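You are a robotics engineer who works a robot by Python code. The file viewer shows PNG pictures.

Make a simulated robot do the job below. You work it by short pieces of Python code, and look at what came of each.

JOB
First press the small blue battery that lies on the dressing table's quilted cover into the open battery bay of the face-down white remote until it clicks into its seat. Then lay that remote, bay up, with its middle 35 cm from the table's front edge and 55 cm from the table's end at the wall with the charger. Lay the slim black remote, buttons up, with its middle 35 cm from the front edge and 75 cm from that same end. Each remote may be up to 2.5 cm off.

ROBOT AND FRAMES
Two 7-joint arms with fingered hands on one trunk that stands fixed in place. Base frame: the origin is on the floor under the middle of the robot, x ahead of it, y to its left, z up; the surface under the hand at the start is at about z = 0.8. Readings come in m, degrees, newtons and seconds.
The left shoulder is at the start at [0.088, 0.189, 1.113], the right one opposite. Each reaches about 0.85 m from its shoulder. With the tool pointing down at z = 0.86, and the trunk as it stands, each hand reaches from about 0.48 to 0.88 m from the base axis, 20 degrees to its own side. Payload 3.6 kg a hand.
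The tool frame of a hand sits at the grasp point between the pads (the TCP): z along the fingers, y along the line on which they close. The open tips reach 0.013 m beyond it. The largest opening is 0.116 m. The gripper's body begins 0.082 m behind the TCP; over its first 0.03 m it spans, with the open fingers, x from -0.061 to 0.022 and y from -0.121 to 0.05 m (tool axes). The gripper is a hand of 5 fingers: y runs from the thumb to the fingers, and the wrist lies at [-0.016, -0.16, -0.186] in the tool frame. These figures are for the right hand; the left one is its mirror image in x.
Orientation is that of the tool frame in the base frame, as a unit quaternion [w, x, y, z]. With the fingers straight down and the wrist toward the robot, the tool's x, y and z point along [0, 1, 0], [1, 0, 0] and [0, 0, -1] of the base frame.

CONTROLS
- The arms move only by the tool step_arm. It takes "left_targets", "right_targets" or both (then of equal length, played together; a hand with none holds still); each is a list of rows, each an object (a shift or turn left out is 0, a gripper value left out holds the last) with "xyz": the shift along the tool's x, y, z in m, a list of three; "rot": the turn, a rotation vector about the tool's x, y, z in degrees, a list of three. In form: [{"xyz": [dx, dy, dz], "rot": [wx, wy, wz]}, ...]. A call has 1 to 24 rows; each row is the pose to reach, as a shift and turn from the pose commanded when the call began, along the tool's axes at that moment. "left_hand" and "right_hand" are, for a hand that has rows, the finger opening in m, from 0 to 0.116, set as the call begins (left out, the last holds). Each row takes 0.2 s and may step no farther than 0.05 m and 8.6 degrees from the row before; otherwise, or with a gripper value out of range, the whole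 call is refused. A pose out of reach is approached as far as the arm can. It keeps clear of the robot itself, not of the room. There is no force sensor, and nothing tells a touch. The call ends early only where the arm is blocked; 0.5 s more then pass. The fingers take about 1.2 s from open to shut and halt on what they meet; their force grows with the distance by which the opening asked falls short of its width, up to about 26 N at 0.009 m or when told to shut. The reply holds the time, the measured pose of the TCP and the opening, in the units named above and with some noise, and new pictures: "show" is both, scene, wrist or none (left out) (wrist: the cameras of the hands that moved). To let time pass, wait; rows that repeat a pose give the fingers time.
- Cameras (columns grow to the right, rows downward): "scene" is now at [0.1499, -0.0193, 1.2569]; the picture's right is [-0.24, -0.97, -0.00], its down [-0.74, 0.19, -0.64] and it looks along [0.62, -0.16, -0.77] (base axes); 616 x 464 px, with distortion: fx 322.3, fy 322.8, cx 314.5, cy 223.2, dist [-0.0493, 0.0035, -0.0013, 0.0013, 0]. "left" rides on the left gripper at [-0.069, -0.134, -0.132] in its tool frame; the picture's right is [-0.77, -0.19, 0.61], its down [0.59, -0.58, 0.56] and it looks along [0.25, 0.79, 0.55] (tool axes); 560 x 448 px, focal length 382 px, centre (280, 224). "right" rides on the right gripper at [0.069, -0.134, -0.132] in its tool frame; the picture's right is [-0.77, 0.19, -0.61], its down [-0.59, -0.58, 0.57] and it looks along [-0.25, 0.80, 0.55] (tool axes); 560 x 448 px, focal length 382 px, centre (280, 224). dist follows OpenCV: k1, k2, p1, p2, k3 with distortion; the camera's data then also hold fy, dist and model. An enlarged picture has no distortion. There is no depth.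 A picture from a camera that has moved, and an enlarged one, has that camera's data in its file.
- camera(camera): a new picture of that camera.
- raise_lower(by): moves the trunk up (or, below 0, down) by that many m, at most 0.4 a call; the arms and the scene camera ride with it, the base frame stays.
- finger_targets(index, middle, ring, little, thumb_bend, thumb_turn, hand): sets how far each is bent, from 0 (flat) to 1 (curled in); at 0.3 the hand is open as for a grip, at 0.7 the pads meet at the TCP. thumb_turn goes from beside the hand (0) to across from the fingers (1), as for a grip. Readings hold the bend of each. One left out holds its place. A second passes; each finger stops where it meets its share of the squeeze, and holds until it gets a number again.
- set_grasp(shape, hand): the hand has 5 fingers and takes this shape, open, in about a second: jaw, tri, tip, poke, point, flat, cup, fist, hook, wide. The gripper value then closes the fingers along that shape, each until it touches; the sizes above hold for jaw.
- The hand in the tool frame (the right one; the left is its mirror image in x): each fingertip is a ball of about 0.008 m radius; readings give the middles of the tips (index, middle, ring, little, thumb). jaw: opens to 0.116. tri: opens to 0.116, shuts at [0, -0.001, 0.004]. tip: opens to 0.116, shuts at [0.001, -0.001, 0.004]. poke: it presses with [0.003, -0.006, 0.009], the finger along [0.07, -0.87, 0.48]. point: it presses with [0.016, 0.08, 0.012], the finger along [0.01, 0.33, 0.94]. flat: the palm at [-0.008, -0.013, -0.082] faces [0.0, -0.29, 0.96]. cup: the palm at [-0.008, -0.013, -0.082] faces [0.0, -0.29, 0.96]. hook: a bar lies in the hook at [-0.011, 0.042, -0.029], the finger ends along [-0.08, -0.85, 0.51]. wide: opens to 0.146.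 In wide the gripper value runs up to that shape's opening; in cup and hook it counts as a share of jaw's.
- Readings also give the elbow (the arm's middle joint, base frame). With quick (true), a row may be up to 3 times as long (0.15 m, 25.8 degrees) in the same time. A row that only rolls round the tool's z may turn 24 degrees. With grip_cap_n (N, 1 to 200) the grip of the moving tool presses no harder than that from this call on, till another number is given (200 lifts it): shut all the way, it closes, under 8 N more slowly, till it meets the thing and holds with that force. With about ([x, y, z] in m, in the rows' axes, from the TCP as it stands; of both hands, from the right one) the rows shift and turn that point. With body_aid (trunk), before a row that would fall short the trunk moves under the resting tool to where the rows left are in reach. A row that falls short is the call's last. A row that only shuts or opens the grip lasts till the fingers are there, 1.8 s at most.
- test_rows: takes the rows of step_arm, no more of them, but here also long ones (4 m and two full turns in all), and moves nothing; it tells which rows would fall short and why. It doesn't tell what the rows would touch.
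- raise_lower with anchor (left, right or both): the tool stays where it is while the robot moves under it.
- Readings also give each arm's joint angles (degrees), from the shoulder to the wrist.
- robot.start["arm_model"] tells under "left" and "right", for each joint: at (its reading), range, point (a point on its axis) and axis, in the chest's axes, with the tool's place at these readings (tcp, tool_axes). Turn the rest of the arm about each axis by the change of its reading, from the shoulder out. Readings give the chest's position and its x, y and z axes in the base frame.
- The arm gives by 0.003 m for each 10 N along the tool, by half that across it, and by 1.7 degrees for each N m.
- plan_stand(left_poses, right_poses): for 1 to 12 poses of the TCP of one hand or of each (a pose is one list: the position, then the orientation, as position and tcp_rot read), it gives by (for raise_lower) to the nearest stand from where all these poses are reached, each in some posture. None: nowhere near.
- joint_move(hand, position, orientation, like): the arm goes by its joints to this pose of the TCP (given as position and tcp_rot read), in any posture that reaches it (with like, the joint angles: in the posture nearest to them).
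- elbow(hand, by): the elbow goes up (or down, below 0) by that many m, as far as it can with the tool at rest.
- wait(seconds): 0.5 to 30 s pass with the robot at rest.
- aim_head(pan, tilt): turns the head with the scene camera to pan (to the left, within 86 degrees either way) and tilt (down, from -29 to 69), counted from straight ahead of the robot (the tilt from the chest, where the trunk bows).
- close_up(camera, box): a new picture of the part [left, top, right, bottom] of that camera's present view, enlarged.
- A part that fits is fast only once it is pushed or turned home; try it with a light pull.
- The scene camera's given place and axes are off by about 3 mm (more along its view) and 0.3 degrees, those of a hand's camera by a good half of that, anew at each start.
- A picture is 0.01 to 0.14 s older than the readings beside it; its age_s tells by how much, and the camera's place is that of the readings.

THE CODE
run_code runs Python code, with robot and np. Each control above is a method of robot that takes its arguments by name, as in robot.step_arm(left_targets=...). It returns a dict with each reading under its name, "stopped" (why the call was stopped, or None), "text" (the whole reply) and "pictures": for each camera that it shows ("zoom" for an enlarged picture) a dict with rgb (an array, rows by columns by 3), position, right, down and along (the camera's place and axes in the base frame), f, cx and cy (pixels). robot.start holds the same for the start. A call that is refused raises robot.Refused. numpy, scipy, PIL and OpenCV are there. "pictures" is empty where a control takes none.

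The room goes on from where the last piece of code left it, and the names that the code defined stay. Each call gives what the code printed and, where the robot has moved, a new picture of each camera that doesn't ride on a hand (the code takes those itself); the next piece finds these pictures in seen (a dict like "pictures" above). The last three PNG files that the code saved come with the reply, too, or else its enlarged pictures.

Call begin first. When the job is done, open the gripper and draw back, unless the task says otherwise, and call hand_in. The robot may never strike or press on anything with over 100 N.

Request:
begin()

```text
The code runs in /workdir/runs/start0.
time: 0.0
left_position: [0.6111, 0.0669, 1.0192]
left_tcp_rot: [0.001, 0.706, 0.708, 0.0]
left_width: 0.1158
left_shape: jaw
left_bend: [0.3, 0.3, 0.3, 0.3, 0.3, 0.98]
left_fingertips: [[-0.0089, 0.0664, 0.0051], [0.0095, 0.0663, 0.0044], [0.0277, 0.0663, -0.0003], [0.0441, 0.0661, -0.0199], [0.0005, -0.0673, 0.0037]]
left_joint angles: [65.1, 17.6, -10.8, 110.8, 11.8, -115.1, 30.5]
left_elbow: [0.3611, 0.2175, 0.9651]
right_position: [0.4869, -0.3868, 1.0015]
right_tcp_rot: [0.0, 0.707, 0.707, 0.0]
right_width: 0.1158
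right_shape: jaw
right_bend: [0.3, 0.3, 0.3, 0.3, 0.3, 0.98]
right_fingertips: [[0.0085, 0.0662, 0.0048], [-0.0103, 0.0653, 0.0058], [-0.0278, 0.0667, -0.0007], [-0.044, 0.0667, -0.02], [0.0005, -0.0673, 0.0044]]
right_joint angles: [-12.6, 88.0, 38.2, 121.0, 75.3, -62.3, 30.3]
right_elbow: [0.0678, -0.507, 1.1083]
trunk travel left (down, up): [-0.3, 0.462]
chest position: [0.0483, -0.0012, 1.1076]
chest axes: [[0.987, 0.0005, -0.1605], [-0.0004, 1.0, 0.0004], [0.1605, -0.0003, 0.987]]
head pan, tilt: [-14.2, 49.9]
at 0 s; pictures: scene
```

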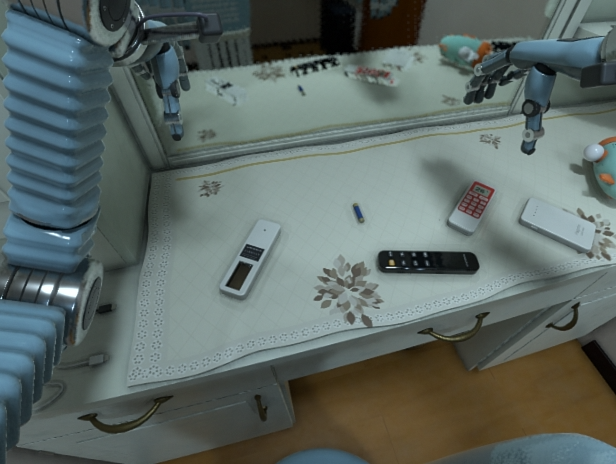

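```python
import json
print(robot.start.keys())
print(robot.start['arm_model'])
p=robot.start['pictures']['scene']
print({k:v for k,v in p.items() if k!='rgb'})
from PIL import Image
r=robot.close_up(camera='scene',box=[200,190,400,320])
print(r['text'])
z=r['pictures']['zoom']; print({k:v for k,v in z.items() if k!='rgb'}, z['rgb'].shape)
```

```text
dict_keys(['stopped', 'text', 'time', 'left_position', 'left_tcp_rot', 'left_width', 'left_shape', 'left_bend', 'left_fingertips', 'left_joint angles', 'left_elbow', 'right_position', 'right_tcp_rot', 'right_width', 'right_shape', 'right_bend', 'right_fingertips', 'right_joint angles', 'right_elbow', 'trunk travel left (down, up)', 'chest position', 'chest axes', 'head pan, tilt', 'pictures', 'arm_model'])
{'left': {'at': [65.05, 17.59, -10.78, 110.83, 11.8, -115.12, 30.51], 'range': [[-66.0, 170.0], [-23.0, 147.0], [-147.0, 147.0], [2.0, 144.0], [-164.0, 164.0], [-115.0, 115.0], [-172.0, 172.0]], 'point': [[0.0195, 0.125, 0.0], [0.0378, 0.1896, 0.011], [0.1226, 0.2019, -0.0264], [0.3328, 0.2176, -0.0907], [0.3679, 0.1743, -0.0118], [0.3807, 0.0844, 0.1617], [0.427, 0.0844, 0.1319]], 'axis': [[0.0001, -0.9555, -0.2951], [0.4214, -0.2676, 0.8665], [-0.9068, -0.1311, 0.4006], [-0.0726, -0.8876, -0.4548], [-0.0656, 0.4592, -0.8859], [-0.2745, -0.8619, -0.4264], [-0.8408, -0.0001, 0.5414]], 'slides': [False, False, False, False, False, False, False], 'tcp': [0.5686, 0.0682, 0.0035], 'tool_axes': [[-0.0004, 1.0, -0.0004], [0.9871, 0.0004, 0.1603], [0.1603, -0.0004, -0.9871]]}, 'right': {'at': [-12.59, 88.01, 38.16, 120.95, 75.29, -62.35, 30.31], 'range': [[-66.0, 170.0], [-23.0, 147.0], [-147.0, 147.0], [2.0, 144.0], [-164.0, 164.0], [-115.0, 115.0], [-172.0, 172.0]], 'point': [[0.0195, -0.1241, 0.0001], [0.0151, -0.192, 0.0005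], [0.0084, -0.2853, -0.002], [0.0188, -0.5053, 0.005], [0.1046, -0.4902, 0.0471], [0.262, -0.4025, 0.1238], [0.3083, -0.4025, 0.094]], 'axis': [[-0.0002, -0.9552, 0.2959], [-0.976, 0.0646, 0.2079], [-0.0717, -0.9971, -0.0269], [-0.4414, 0.0076, 0.8973], [0.804, 0.4474, 0.3917], [0.2734, -0.863, 0.4248], [0.841, 0.0, -0.5411]], 'slides': [False, False, False, False, False, False, False], 'tcp': [0.4499, -0.3863, -0.0344], 'tool_axes': [[-0.0004, 1.0, -0.0005], [0.987, 0.0004, 0.1606], [0.1606, -0.0004, -0.987]]}}
{'position': array([ 0.1499, -0.0193,  1.2569]), 'right': array([-2.442e-01, -9.697e-01, -3.000e-04]), 'down': array([-0.7421,  0.1871, -0.6437]), 'along': array([ 0.6242, -0.157 , -0.7653]), 'f': 322.3, 'cx': 314.5, 'cy': 223.2, 'fy': 322.8, 'dist': array([-0.0493,  0.0035, -0.0013,  0.0013,  0.    ]), 'model': 'radial', 'age_s': 0.081}
3.05 times; it has an f, cx and cy of its own
{'position': array([ 0.1499, -0.0193,  1.2569]), 'right': array([-2.442e-01, -9.697e-01, -3.000e-04]), 'down': array([-0.7421,  0.1871, -0.6437]), 'along': array([ 0.6242, -0.157 , -0.7653]), 'f': 982.1, 'cx': 353.5, 'cy': 132.6, 'age_s': 0.081} (462, 616, 3)
at 0 s; pictures: 002_zoom.png
```

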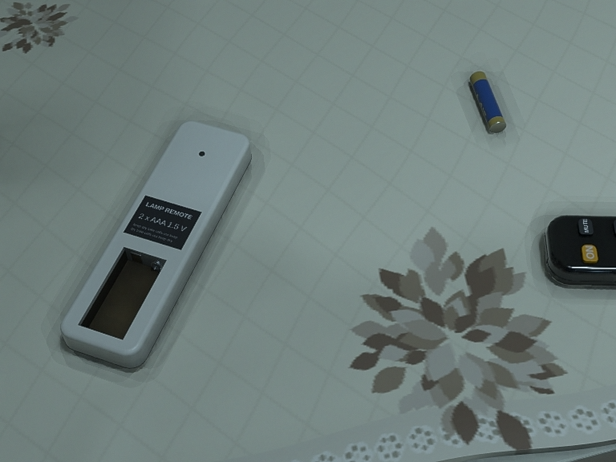

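```python
def save(p,name,scale=1):
    im=Image.fromarray(p['rgb'])
    if scale!=1: im=im.resize((int(im.width*scale),int(im.height*scale)),Image.LANCZOS)
    im.save(name)
r=robot.close_up(camera='scene',box=[205,245,285,305]); zb=r['pictures']['zoom']; save(zb,'a.png',1.5)
r=robot.camera(camera='left'); print(r['text']); L=r['pictures']['left']; save(L,'b.png',1.5)
r=robot.camera(camera='right'); R=r['pictures']['right']; save(R,'c.png',1.5)
```

```text
taken
at 0 s; pictures: a.png, b.png, c.png
```

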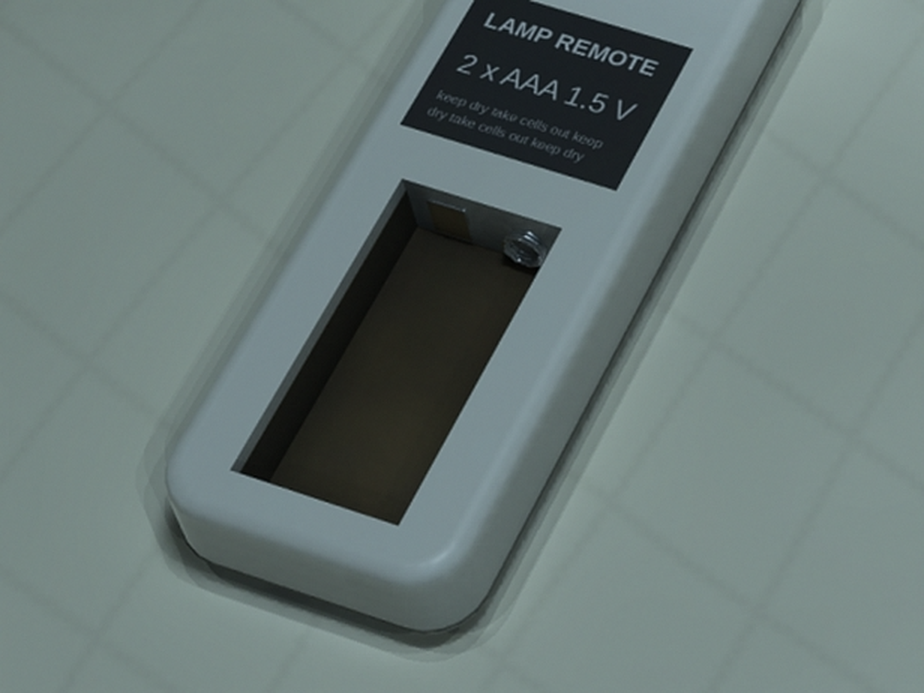

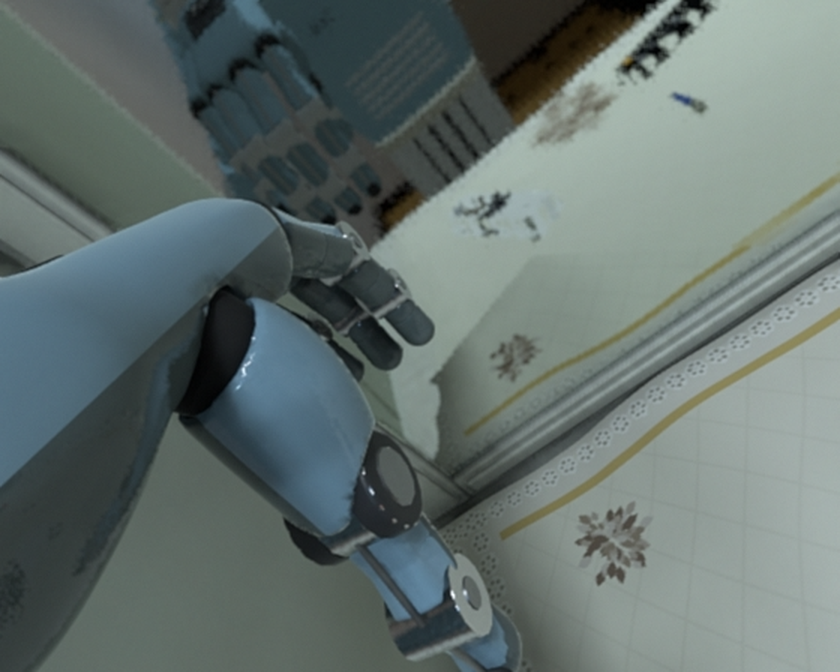

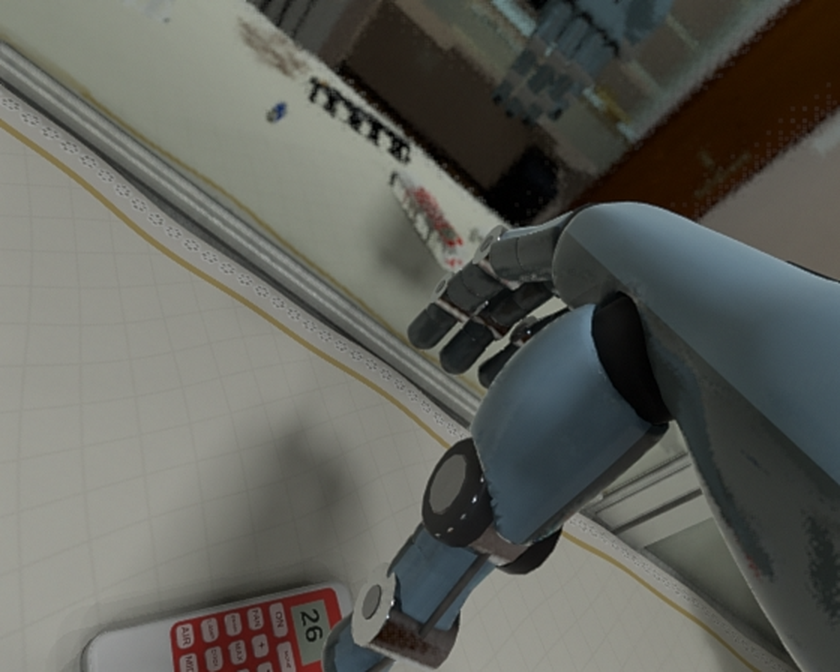

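```python
import cv2
from scipy.spatial.transform import Rotation as Rot
def ray(p,u,v):
    f=p['f']; fy=p.get('fy',f)
    if 'dist' in p and p['dist'] is not None:
        K=np.array([[f,0,p['cx']],[0,fy,p['cy']],[0,0,1.]])
        x,y=cv2.undistortPoints(np.array([[[u,v]]],float),K,np.array(p['dist'],float))[0,0]
    else:
        x,y=(u-p['cx'])/f,(v-p['cy'])/fy
    d=x*np.array(p['right'])+y*np.array(p['down'])+np.array(p['along'])
    return np.array(p['position']),d/np.linalg.norm(d)
def onz(p,u,v,z):
    o,d=ray(p,u,v); return o+d*(z-o[2])/d[2]
def proj(p,X):
    X=np.atleast_2d(X)-np.array(p['position'])
    c=np.stack([X@p['right'],X@p['down'],X@p['along']],1)
    f=p['f']; fy=p.get('fy',f)
    K=np.array([[f,0,p['cx']],[0,fy,p['cy']],[0,0,1.]])
    dist=np.array(p['dist'],float) if 'dist' in p and p['dist'] is not None else np.zeros(5)
    return cv2.projectPoints(c,np.zeros(3),np.zeros(3),K,dist)[0][:,0]
def tri(obs):
    A=np.zeros((3,3));b=np.zeros(3);rs=[]
    for p,u,v in obs:
        o,d=ray(p,u,v);M=np.eye(3)-np.outer(d,d);A+=M;b+=M@o;rs.append((o,M))
    X=np.linalg.solve(A,b)
    return X,[round(float(np.linalg.norm(M@(X-o))),4) for o,M in rs]
np.set_printoptions(precision=4,suppress=True)
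S0=robot.start['pictures']['scene']
r=robot.aim_head(pan=25,tilt=50); S1=r['pictures']['scene']; save(S1,'a.png',1.5)
r=robot.aim_head(pan=-45,tilt=45); S2=r['pictures']['scene']; save(S2,'b.png',1.5)
r=robot.aim_head(pan=-14,tilt=55); S3=r['pictures']['scene']; save(S3,'c.png',1.5)
print(r['text'])
for s in (S1,S2,S3): print(s['position'])
```

```text
time: 4.6
left_position: [0.6111, 0.0667, 1.0192]
left_tcp_rot: [0.001, 0.706, 0.708, 0.0]
left_width: 0.1158
left_shape: jaw
left_bend: [0.3, 0.3, 0.3, 0.3, 0.3, 0.98]
left_fingertips: [[-0.0089, 0.0664, 0.0051], [0.0095, 0.0663, 0.0044], [0.0277, 0.0663, -0.0003], [0.0441, 0.0661, -0.0199], [0.0005, -0.0673, 0.0037]]
left_joint angles: [65.1, 17.6, -10.8, 110.8, 11.8, -115.1, 30.5]
left_elbow: [0.3611, 0.2175, 0.9651]
right_position: [0.4868, -0.387, 1.0015]
right_tcp_rot: [0.0, 0.707, 0.707, 0.0]
right_width: 0.1158
right_shape: jaw
right_bend: [0.3, 0.3, 0.3, 0.3, 0.3, 0.98]
right_fingertips: [[0.0085, 0.0662, 0.0048], [-0.0103, 0.0653, 0.0058], [-0.0278, 0.0667, -0.0007], [-0.044, 0.0667, -0.02], [0.0005, -0.0673, 0.0044]]
right_joint angles: [-12.6, 88.0, 38.2, 120.9, 75.3, -62.3, 30.3]
right_elbow: [0.0678, -0.507, 1.1083]
trunk travel left (down, up): [-0.3, 0.462]
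chest position: [0.0483, -0.0012, 1.1076]
chest axes: [[0.987, 0.0001, -0.1605], [0.0, 1.0, 0.0004], [0.1605, -0.0004, 0.987]]
head pan, tilt: [-14.1, 55.0]
[0.1451 0.032  1.2569]
[ 0.1326 -0.0581  1.2637]
[ 0.1451 -0.018   1.2503]
at 5 s; pictures: scene, a.png, b.png, c.png
```

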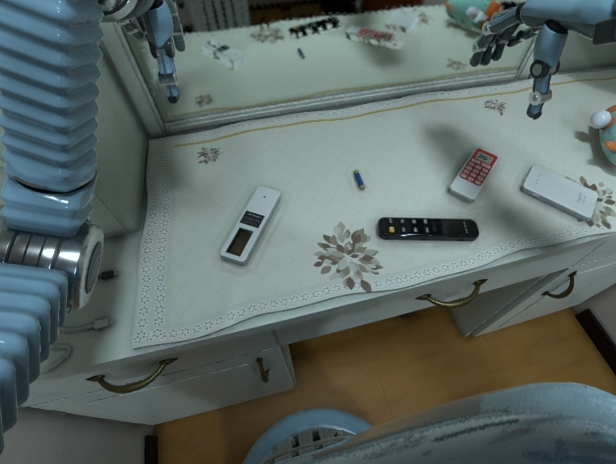

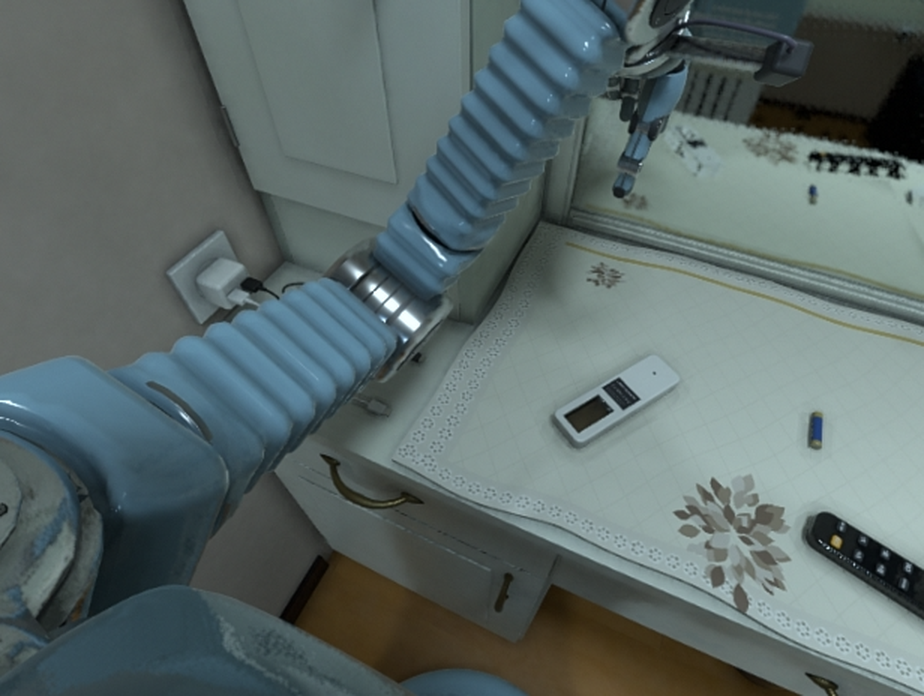

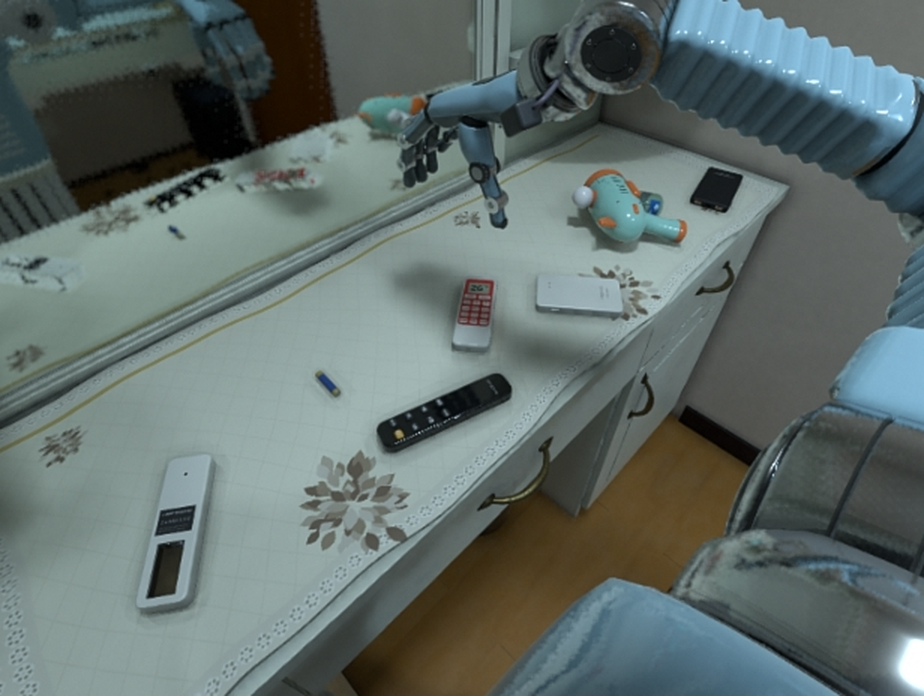

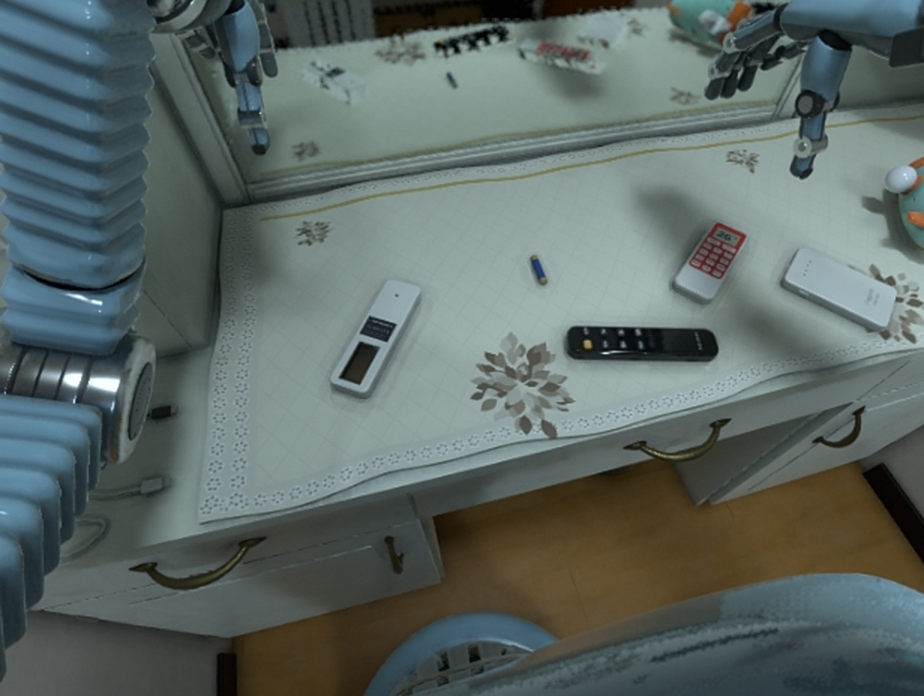

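```python
k=1.5
def px(u,v,k=1.5): return ((u+0.5)/k-0.5,(v+0.5)/k-0.5)
print('dot',tri([(S1,*px(654,373)),(S2,*px(213,474)),(S3,*px(397,295))]))
print('batt',tri([(S1,*px(816,430)),(S2,*px(328,383)),(S3,*px(539,270))]))
print('orange',tri([(S1,*px(836,541)),(S2,*px(398,434)),(S3,*px(587,344))]))
print('flower',tri([(S1,*px(604,276)),(S2,*px(61,445)),(S3,*px(312,233)),(L,*px(612,542))]))
for n,(u,v) in dict(clothFL=(200,522),clothBL=(224,209),edge1=(120,552),edge2=(412,497),edge3=(700,418),wr1=(350,392),wr2=(405,283),b1=(567,343),b2=(718,346),batt=(539,270),mirL=(250,203),mirR=(780,118),cab=(213,347)).items():
    print(n,onz(S3,*px(u,v),0.8))
for n,(u,v) in dict(corner=(283,262),edge=(330,437),clothFL=(393,458),cab=(478,323)).items():
    print(n,onz(S1,*px(u,v),0.8))
for n,(u,v) in dict(cornerR=(789,187),backR=(600,124)).items():
    print(n,onz(S2,*px(u,v),0.8))
```

```text
dot (array([ 0.5783, -0.03  ,  0.7335]), [0.0063, 0.0155, 0.0108])
batt (array([ 0.5312, -0.2022,  0.7956]), [0.0006, 0.0002, 0.0005])
orange (array([ 0.3974, -0.2094,  0.8179]), [0.0007, 0.0003, 0.0005])
flower (array([0.6703, 0.0736, 0.7966]), [0.0006, 0.0008, 0.0011, 0.0009])
clothFL [0.3091 0.1974 0.8   ]
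clothBL [0.7477 0.1942 0.8   ]
edge1 [0.2979 0.2681 0.8   ]
edge2 [0.2868 0.004  0.8   ]
edge3 [ 0.2931 -0.2959  0.8   ]
wr1 [0.411  0.0482 0.8   ]
wr2 [ 0.5466 -0.0335  0.8   ]
b1 [ 0.4141 -0.1956  0.8   ]
b2 [ 0.3681 -0.3606  0.8   ]
batt [ 0.5268 -0.2004  0.8   ]
mirL [0.7512 0.1578 0.8   ]
mirR [ 0.7628 -0.7191  0.8   ]
cab [0.5061 0.1949 0.8   ]
corner [0.5032 0.497  0.8   ]
edge [0.3029 0.2712 0.8   ]
clothFL [0.3108 0.1984 0.8   ]
cab [0.5148 0.1958 0.8   ]
cornerR [ 0.3044 -1.1364  0.8   ]
backR [ 0.7533 -1.1245  0.8   ]
at 5 s; pictures: none, as the robot has not moved
```

```python
r=robot.close_up(camera='scene',box=[335,162,385,199]); zbat=r['pictures']['zoom']; print(r['text']); save(zbat,'a.png',1.5)
r=robot.close_up(camera='scene',box=[368,188,488,278]); zblk=r['pictures']['zoom']; save(zblk,'b.png',1.5)
r=robot.close_up(camera='scene',box=[190,178,310,268]); zw=r['pictures']['zoom']; save(zw,'c.png',1.5)
```

```text
12.27 times; it has an f, cx and cy of its own
at 5 s; pictures: a.png, b.png, c.png
```

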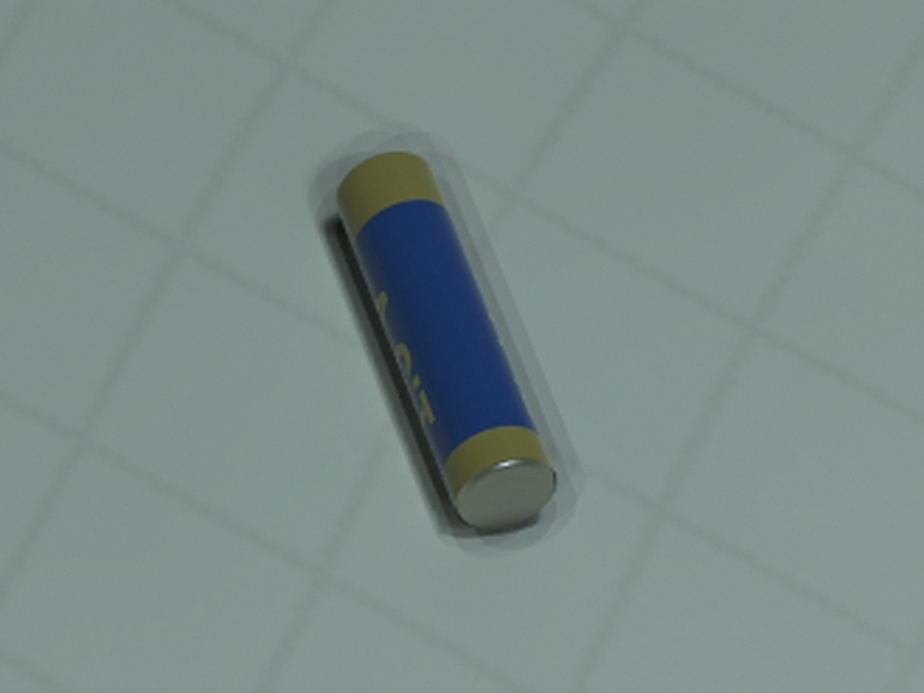

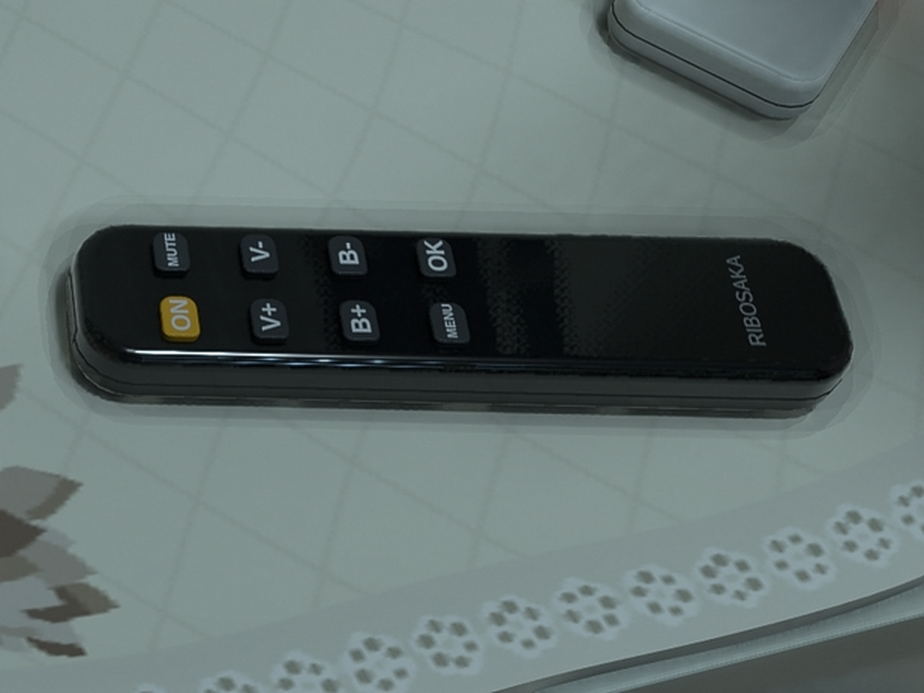

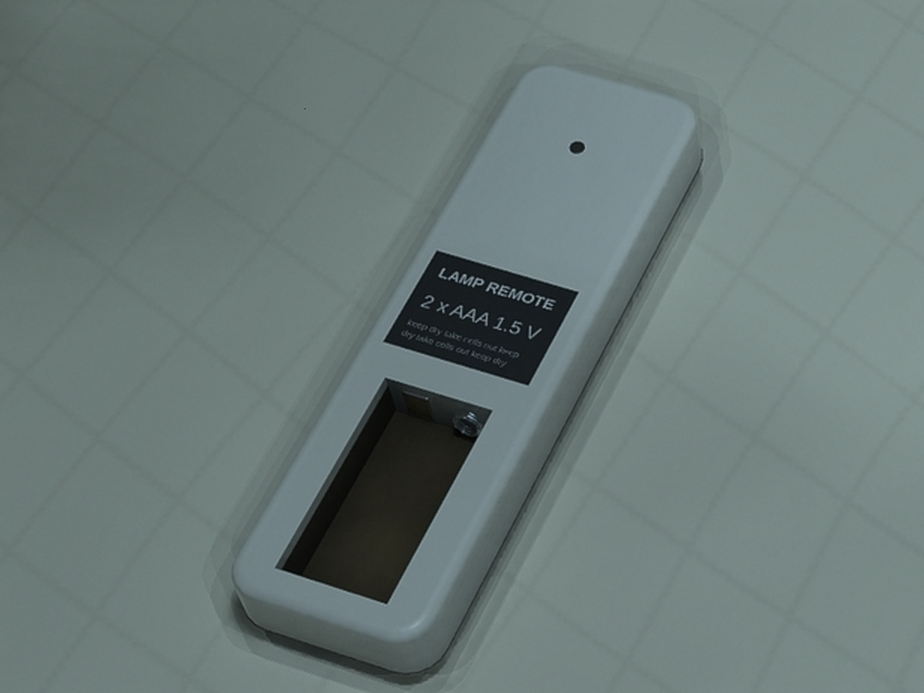

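```python
ST={}
def upd(r):
    for k_,v in r.items():
        if k_ not in('pictures','text'): ST[k_]=v
    return r
upd(robot.wait(seconds=0.5))
def q2R(q): return Rot.from_quat([q[1],q[2],q[3],q[0]]).as_matrix()
def R2q(R):
    q=Rot.from_matrix(R).as_quat(); return [float(q[3]),float(q[0]),float(q[1]),float(q[2])]
def pose(h): return np.array(ST[h+'_position'],float),q2R(ST[h+'_tcp_rot'])
def Rdown(head,pitch=0,roll=0):
    # tool y heading (deg), z down; pitch about tool x, roll about tool y
    a=np.radians(head); y=np.array([np.cos(a),np.sin(a),0]); z=np.array([0,0,-1.]); x=np.cross(y,z)
    return np.stack([x,y,z],1)@Rot.from_euler('x',pitch,degrees=True).as_matrix()@Rot.from_euler('y',roll,degrees=True).as_matrix()
def rows_to(h,p,R=None,step=0.03,astep=6,n=None):
    p0,R0=pose(h)
    if R is None: R=R0
    d=R0.T@(np.array(p)-p0); w=Rot.from_matrix(R0.T@R).as_rotvec(degrees=True)
    if n is None: n=max(1,int(np.ceil(max(np.linalg.norm(d)/step,np.linalg.norm(w)/astep))))
    return [dict(xyz=(d*(i+1)/n).tolist(),rot=(w*(i+1)/n).tolist()) for i in range(n)]
def rep(h):
    p,R=pose(h); print(h,p,'y',R[:,1],'z',R[:,2],'w',ST[h+'_width'],'q',ST[h+'_joint angles'],'elb',ST[h+'_elbow'],'stopped',ST.get('stopped'))
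def go(h,p,R=None,step=0.03,astep=6,w=None,show=None,quiet=False,**kw):
    if R is None: R=pose(h)[1]
    while True:
        rows=rows_to(h,p,R,step,astep); last=len(rows)<=24
        a={h+'_targets':rows[:24]}
        if w is not None: a[h+'_hand']=w
        if show and last: a['show']=show
        r=upd(robot.step_arm(**a,**kw))
        if r['stopped']: print('STOPPED',r['stopped']); break
        if last: break
    if not quiet: rep(h)
    return r
def rel(h,d,n=None,w=None,step=0.01,quiet=False,**kw):
    p0,R0=pose(h); d=R0.T@np.array(d,float)
    if n is None: n=max(1,int(np.ceil(np.linalg.norm(d)/step)))
    a={h+'_targets':[dict(xyz=(d*(i+1)/n).tolist()) for i in range(n)]}
    if w is not None: a[h+'_hand']=w
    r=upd(robot.step_arm(**a,**kw))
    if not quiet: rep(h)
    return r
def test(h,p,R,n=8):
    r=robot.test_rows(**{h+'_targets':rows_to(h,p,R,n=n)}); return r['text']
def tips(h):
    p,R=pose(h); return np.array(ST[h+'_fingertips'])@R.T+p
AM=robot.start['arm_model']
def fk(h,q):
    m=AM[h]; T=np.eye(4); pts=[]
    for i in range(7):
        a=np.array(m['axis'][i]); a=a/np.linalg.norm(a); c=np.array(m['point'][i])
        pts.append((T@np.r_[c,1])[:3])
        Ri=Rot.from_rotvec(a*np.radians(q[i]-m['at'][i])).as_matrix()
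        Ti=np.eye(4); Ti[:3,:3]=Ri; Ti[:3,3]=c-Ri@c; T=T@Ti
    C=np.array(ST['chest axes']).T; c0=np.array(ST['chest position'])
    tcp=(T@np.r_[m['tcp'],1])[:3]; Rt=T[:3,:3]@np.array(m['tool_axes']).T
    return C@tcp+c0, C@Rt, np.array(pts)@C.T+c0
print(fk('left',ST['left_joint angles']))
print(test('left',[0.47,0.10,0.98],Rdown(-45)))
print(test('left',[0.42,0.12,0.93],Rdown(-70)))
print(test('right',[0.53,-0.2,0.90],Rdown(98)))
print(test('right',[0.53,-0.2,0.805],Rdown(98)))
print(test('right',[0.44,0.03,0.82],Rdown(59)))
```

```text
(array([0.6102, 0.0669, 1.0202]), array([[-0.0001,  1.    ,  0.0005],
       [ 1.    ,  0.0001,  0.0004],
       [ 0.0005,  0.0005, -1.    ]]), array([[0.0675, 0.1238, 1.1045],
       [0.0874, 0.1884, 1.1125],
       [0.1651, 0.2007, 1.062 ],
       [0.3624, 0.2164, 0.965 ],
       [0.4096, 0.1731, 1.0372],
       [0.45  , 0.083 , 1.2064],
       [0.491 , 0.083 , 1.1695]]))
every row is in reach
left fingertips at the last pose, as now bent (base frame): [[0.509, 0.048, 0.976], [0.523, 0.062, 0.976], [0.536, 0.075, 0.981], [0.547, 0.086, 1.001], [0.422, 0.149, 0.977]]
every row is in reach
left fingertips at the last pose, as now bent (base frame): [[0.433, 0.057, 0.926], [0.451, 0.063, 0.926], [0.468, 0.069, 0.931], [0.483, 0.075, 0.951], [0.396, 0.185, 0.927]]
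every row is in reach
right fingertips at the last pose, as now bent (base frame): [[0.512, -0.136, 0.895], [0.531, -0.133, 0.895], [0.549, -0.13, 0.9], [0.565, -0.128, 0.92], [0.54, -0.266, 0.896]]
every row is in reach
right fingertips at the last pose, as now bent (base frame): [[0.512, -0.136, 0.8], [0.531, -0.133, 0.8], [0.549, -0.13, 0.805], [0.565, -0.128, 0.825], [0.54, -0.266, 0.801]]
every row is in reach
right fingertips at the last pose, as now bent (base frame): [[0.466, 0.091, 0.815], [0.483, 0.082, 0.815], [0.498, 0.072, 0.82], [0.512, 0.064, 0.84], [0.406, -0.027, 0.816]]
at 5 s; pictures: scene
```

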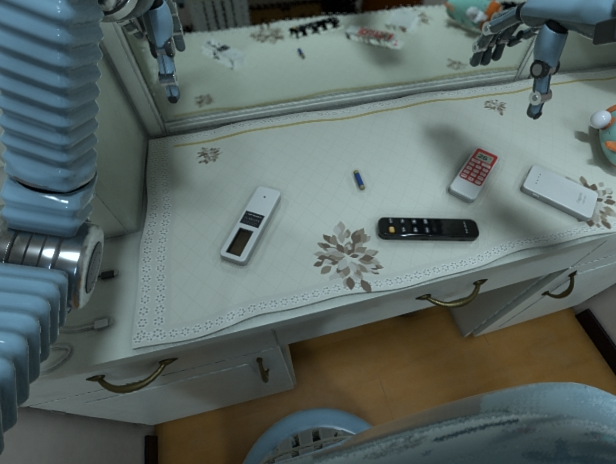

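```python
go('left',[0.55,0.06,1.0],Rdown(-20))
go('left',[0.50,0.06,0.98],Rdown(-40))
L=robot.camera(camera='left')['pictures']['left']; save(L,'a.png',1.5)
```

```text
left [0.5498 0.0633 1.0021] y [ 0.94   -0.3412 -0.0061] z [-0.0051  0.0038 -1.    ] w 0.1158 q [57.3, 25.3, -8.6, 124.3, 33.7, -111.8, 26.1] elb [0.3388, 0.2705, 0.9439] stopped None
left [0.4992 0.0586 0.9803] y [ 0.7626 -0.6469  0.0043] z [ 0.0063  0.0007 -1.    ] w 0.1158 q [49.8, 37.1, -8.1, 129.9, 56.3, -97.8, 18.9] elb [0.3059, 0.3359, 0.9404] stopped None
at 8 s; pictures: scene, a.png
```

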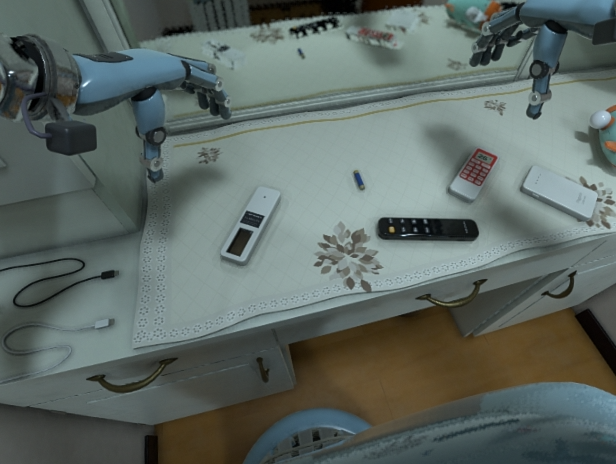

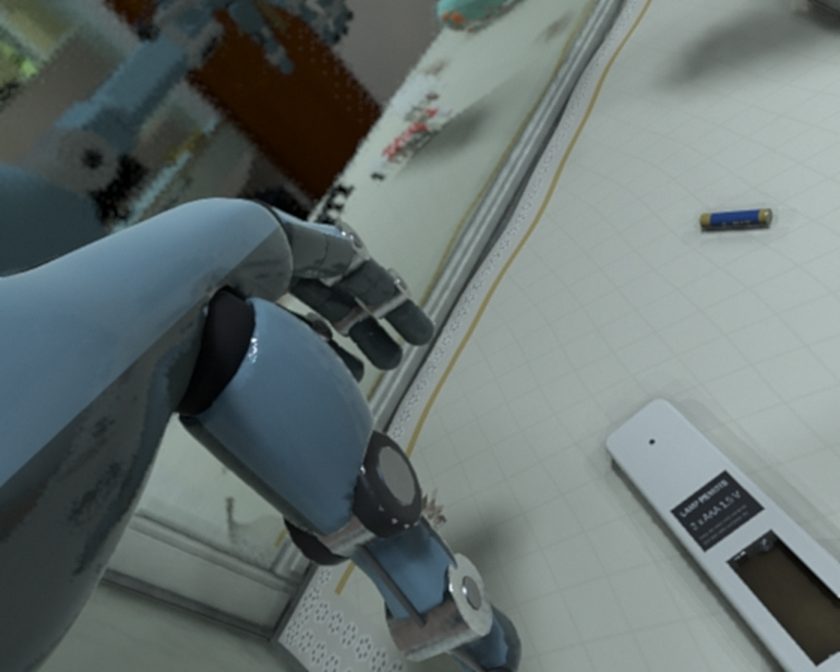

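```python
L1=L
r=robot.close_up(camera='left',box=[440,105,540,185]); Lbat=r['pictures']['zoom']; save(Lbat,'a.png',1.5)
go('left',[0.47,0.06,0.96],Rdown(-60))
L2=robot.camera(camera='left')['pictures']['left']; save(L2,'b.png',1.5)
r=upd(robot.aim_head(pan=35,tilt=52)); S4=r['pictures']['scene']; save(S4,'c.png',1.5)
```

```text
left [0.4703 0.0592 0.9583] y [ 0.5041 -0.8636  0.0077] z [ 0.0021 -0.0077 -1.    ] w 0.1158 q [44.0, 38.4, -4.1, 126.4, 71.8, -92.6, -1.1] elb [0.278, 0.3521, 0.9257] stopped None
at 10 s; pictures: scene, a.png, b.png, c.png
```

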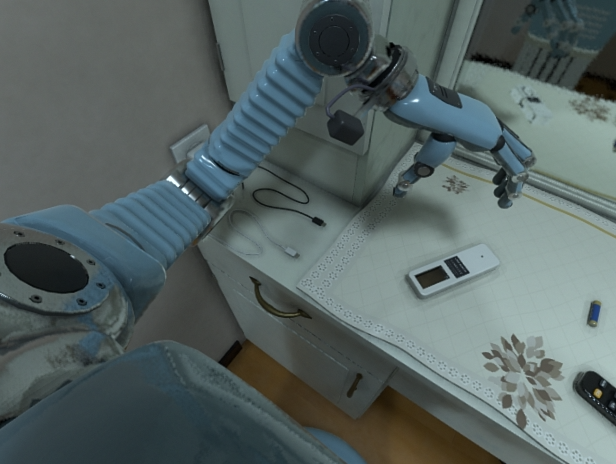

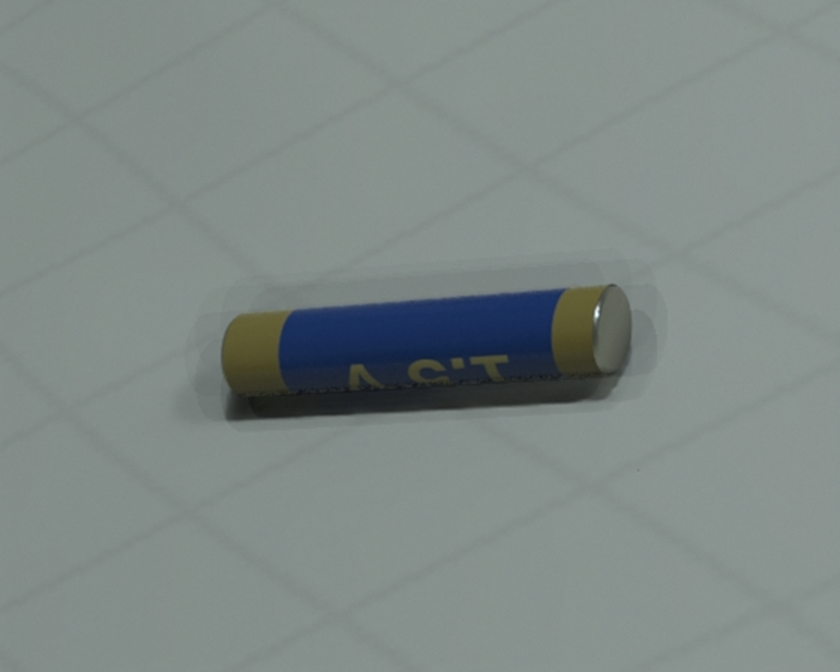

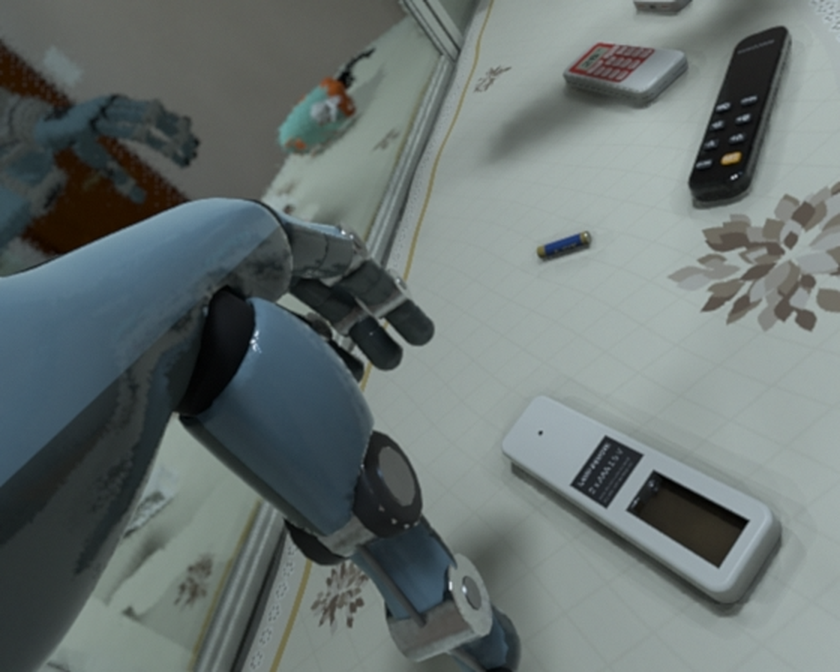

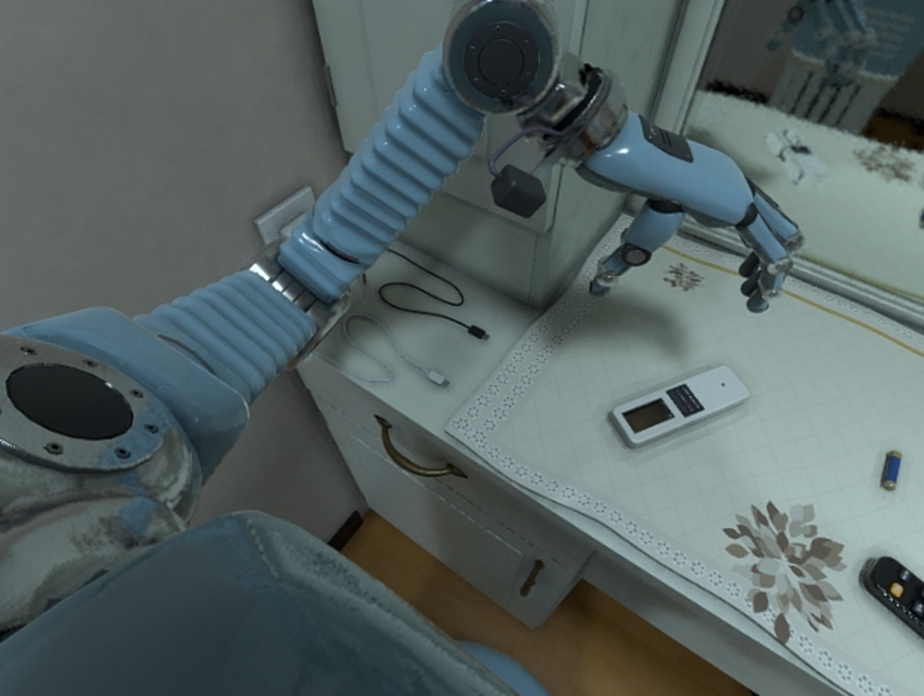

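```python
r=robot.close_up(camera='left',box=[400,295,525,395]); Lb=r['pictures']['zoom']; save(Lb,'a.png',1.5)
r=robot.close_up(camera='scene',box=[400,245,480,305]); Sb=r['pictures']['zoom']; save(Sb,'b.png',1.5)
r=robot.close_up(camera='scene',box=[170,190,290,280]); Sc=r['pictures']['zoom']; save(Sc,'c.png',1.5)
```

```text
at 10 s; pictures: a.png, b.png, c.png
```

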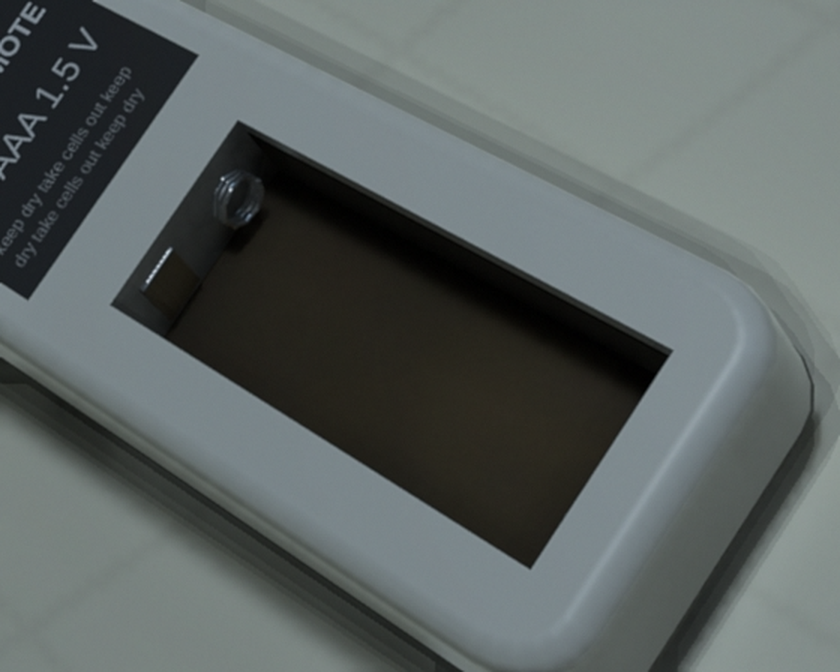

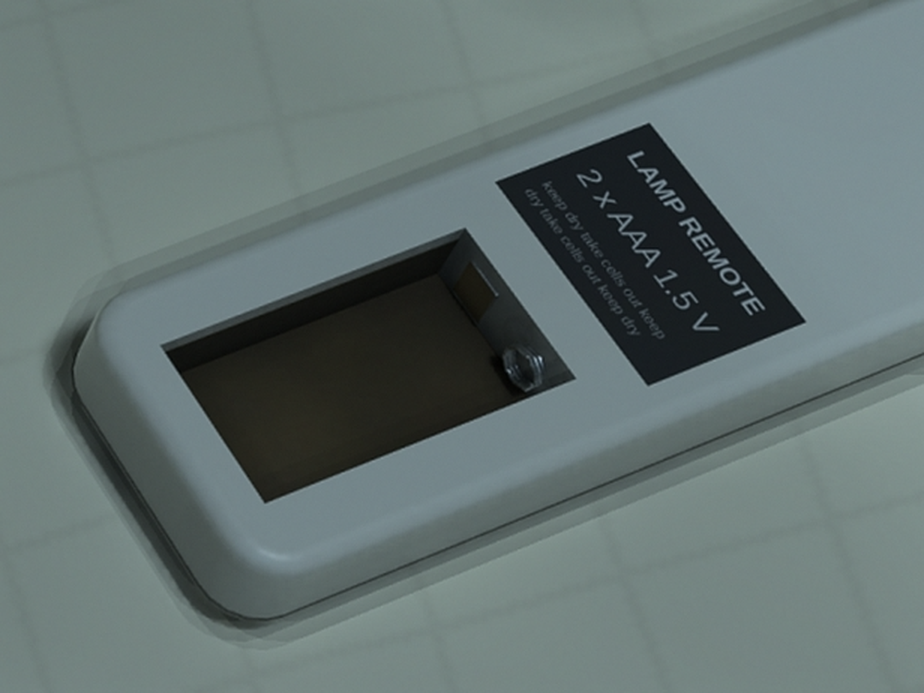

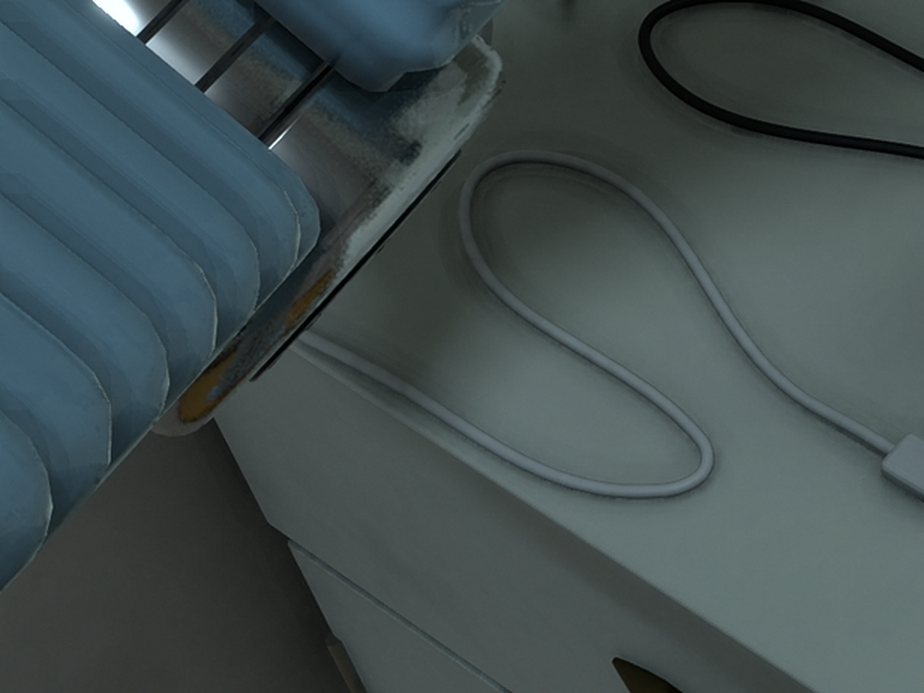

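```python
obs={'FL':[(Lb,111,304),(Sb,466,227),(zb,402,179),(zw,386,378)],
'FR':[(Lb,238,120),(Sb,576,379),(zb,562,228),(zw,492,409)],
'NR':[(Lb,673,351),(Sb,265,503),(zb,399,525),(zw,387,604)],
'NL':[(Lb,530,569),(Sb,160,346),(zb,230,469),(zw,275,568)],
'labR':[(Lb,198,55),(Sb,648,385),(zb,617,190),(zw,529,385)],
'labL':[(Lb,28,299),(Sb,496,181),(zb,400,124),(zw,384,341)],
'spring':[(Lb,240,202),(Sb,519,371),(zb,522,251)],
'plate':[(Lb,170,284),(Sb,477,292),(zb,449,220)],
'floorFL':[(Sb,438,274),(zb,416,226)]}
B={}
for n,o in obs.items():
    X,e=tri([(p,*px(u,v)) for p,u,v in o]); B[n]=X; print(n,X,e)
print('len',np.linalg.norm(B['FL']-B['NL']),np.linalg.norm(B['FR']-B['NR']),'wid',np.linalg.norm(B['FL']-B['FR']),np.linalg.norm(B['NL']-B['NR']))
ax=B['FL']+B['FR']-B['NL']-B['NR']; print(np.degrees(np.arctan2(ax[1],ax[0])))
print('batt neg',tri([(zbat,*px(505,496)),(Lbat,*px(613,329))]))
print('batt pos',tri([(zbat,*px(385,186)),(Lbat,*px(238,355))]))
print('dot',tri([(zw,*px(577,147)),(L2,*px(541,433)),(L1,*px(652,441))]))
```

```text
FL [0.4573 0.0282 0.824 ] [0.0013, 0.001, 0.0006, 0.0009]
FR [0.4436 0.0075 0.8241] [0.0012, 0.0008, 0.0007, 0.0006]
NR [0.403  0.034  0.8236] [0.0009, 0.0009, 0.0005, 0.0007]
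NL [0.4167 0.0549 0.8235] [0.001, 0.0009, 0.0004, 0.0007]
labR [ 0.448  -0.0008  0.8241] [0.0013, 0.001, 0.0007, 0.0009]
labL [0.4666 0.0275 0.8243] [0.0014, 0.001, 0.0007, 0.0008]
spring [0.4461 0.0137 0.8168] [0.0012, 0.0008, 0.0007]
plate [0.4537 0.023  0.8174] [0.0011, 0.0007, 0.0009]
floorFL [0.4605 0.0287 0.8069] [0.0004, 0.0004]
len 0.048557809155583644 0.04851025697113805 wid 0.02482369997871477 0.024948120563771117
-33.300879849702646
batt neg (array([ 0.495 , -0.1944,  0.8155]), [0.0023, 0.0023])
batt pos (array([ 0.5376, -0.1961,  0.8154]), [0.0024, 0.0024])
dot (array([ 0.5099, -0.022 ,  0.8257]), [0.0025, 0.0004, 0.0026])
at 10 s; pictures: none, as the robot has not moved
```

```python
VIEWS=[]
def snap(cam,keep=True,box=None):
    if box is None: p=robot.camera(camera=cam)['pictures'][cam]
    else: p=robot.close_up(camera=cam,box=[int(b) for b in box])['pictures']['zoom']
    p['cam']=cam
    if keep: VIEWS.append(p)
    return p
def zoom_at(cam,X,half=45,keep=False):
    p=robot.camera(camera=cam)['pictures'][cam]
    u,v=proj(p,X)[0]; H,W=p['rgb'].shape[:2]
    hh=half*H/W
    u=np.clip(u,half,W-half); v=np.clip(v,hh,H-hh)
    return snap(cam,keep,[round(u-half),round(v-hh),round(u+half),round(v+hh)])
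def settle(t=0.6): return upd(robot.wait(seconds=t))
FLW=np.array([0.385,-0.11,0.8]); BAY=(B['FL']+B['FR']+B['NL']+B['NR'])/4
settle()
snap('left'); zoom_at('left',BAY,70,True); zoom_at('left',FLW,70,True)
snap('scene'); zoom_at('scene',BAY,60,True); zoom_at('scene',FLW,60,True)
go('left',[0.42,0.12,0.96],Rdown(-65)); settle()
snap('left'); zoom_at('left',BAY,70,True); zoom_at('left',FLW,70,True)
print(test('left',[0.38,0.22,0.97],Rdown(-65)))
```

```text
left [0.4218 0.123  0.9604] y [ 0.4219 -0.9066 -0.0043] z [-0.0028  0.0035 -1.    ] w 0.1158 q [34.6, 44.9, 8.7, 130.5, 86.4, -95.2, -9.1] elb [0.2317, 0.3953, 0.9232] stopped None
every row is in reach
left fingertips at the last pose, as now bent (base frame): [[0.398, 0.154, 0.965], [0.415, 0.162, 0.965], [0.432, 0.17, 0.97], [0.446, 0.176, 0.99], [0.35, 0.279, 0.966]]
at 13 s; pictures: scene, 042_zoom.png, 047_zoom.png, 049_zoom.png
```

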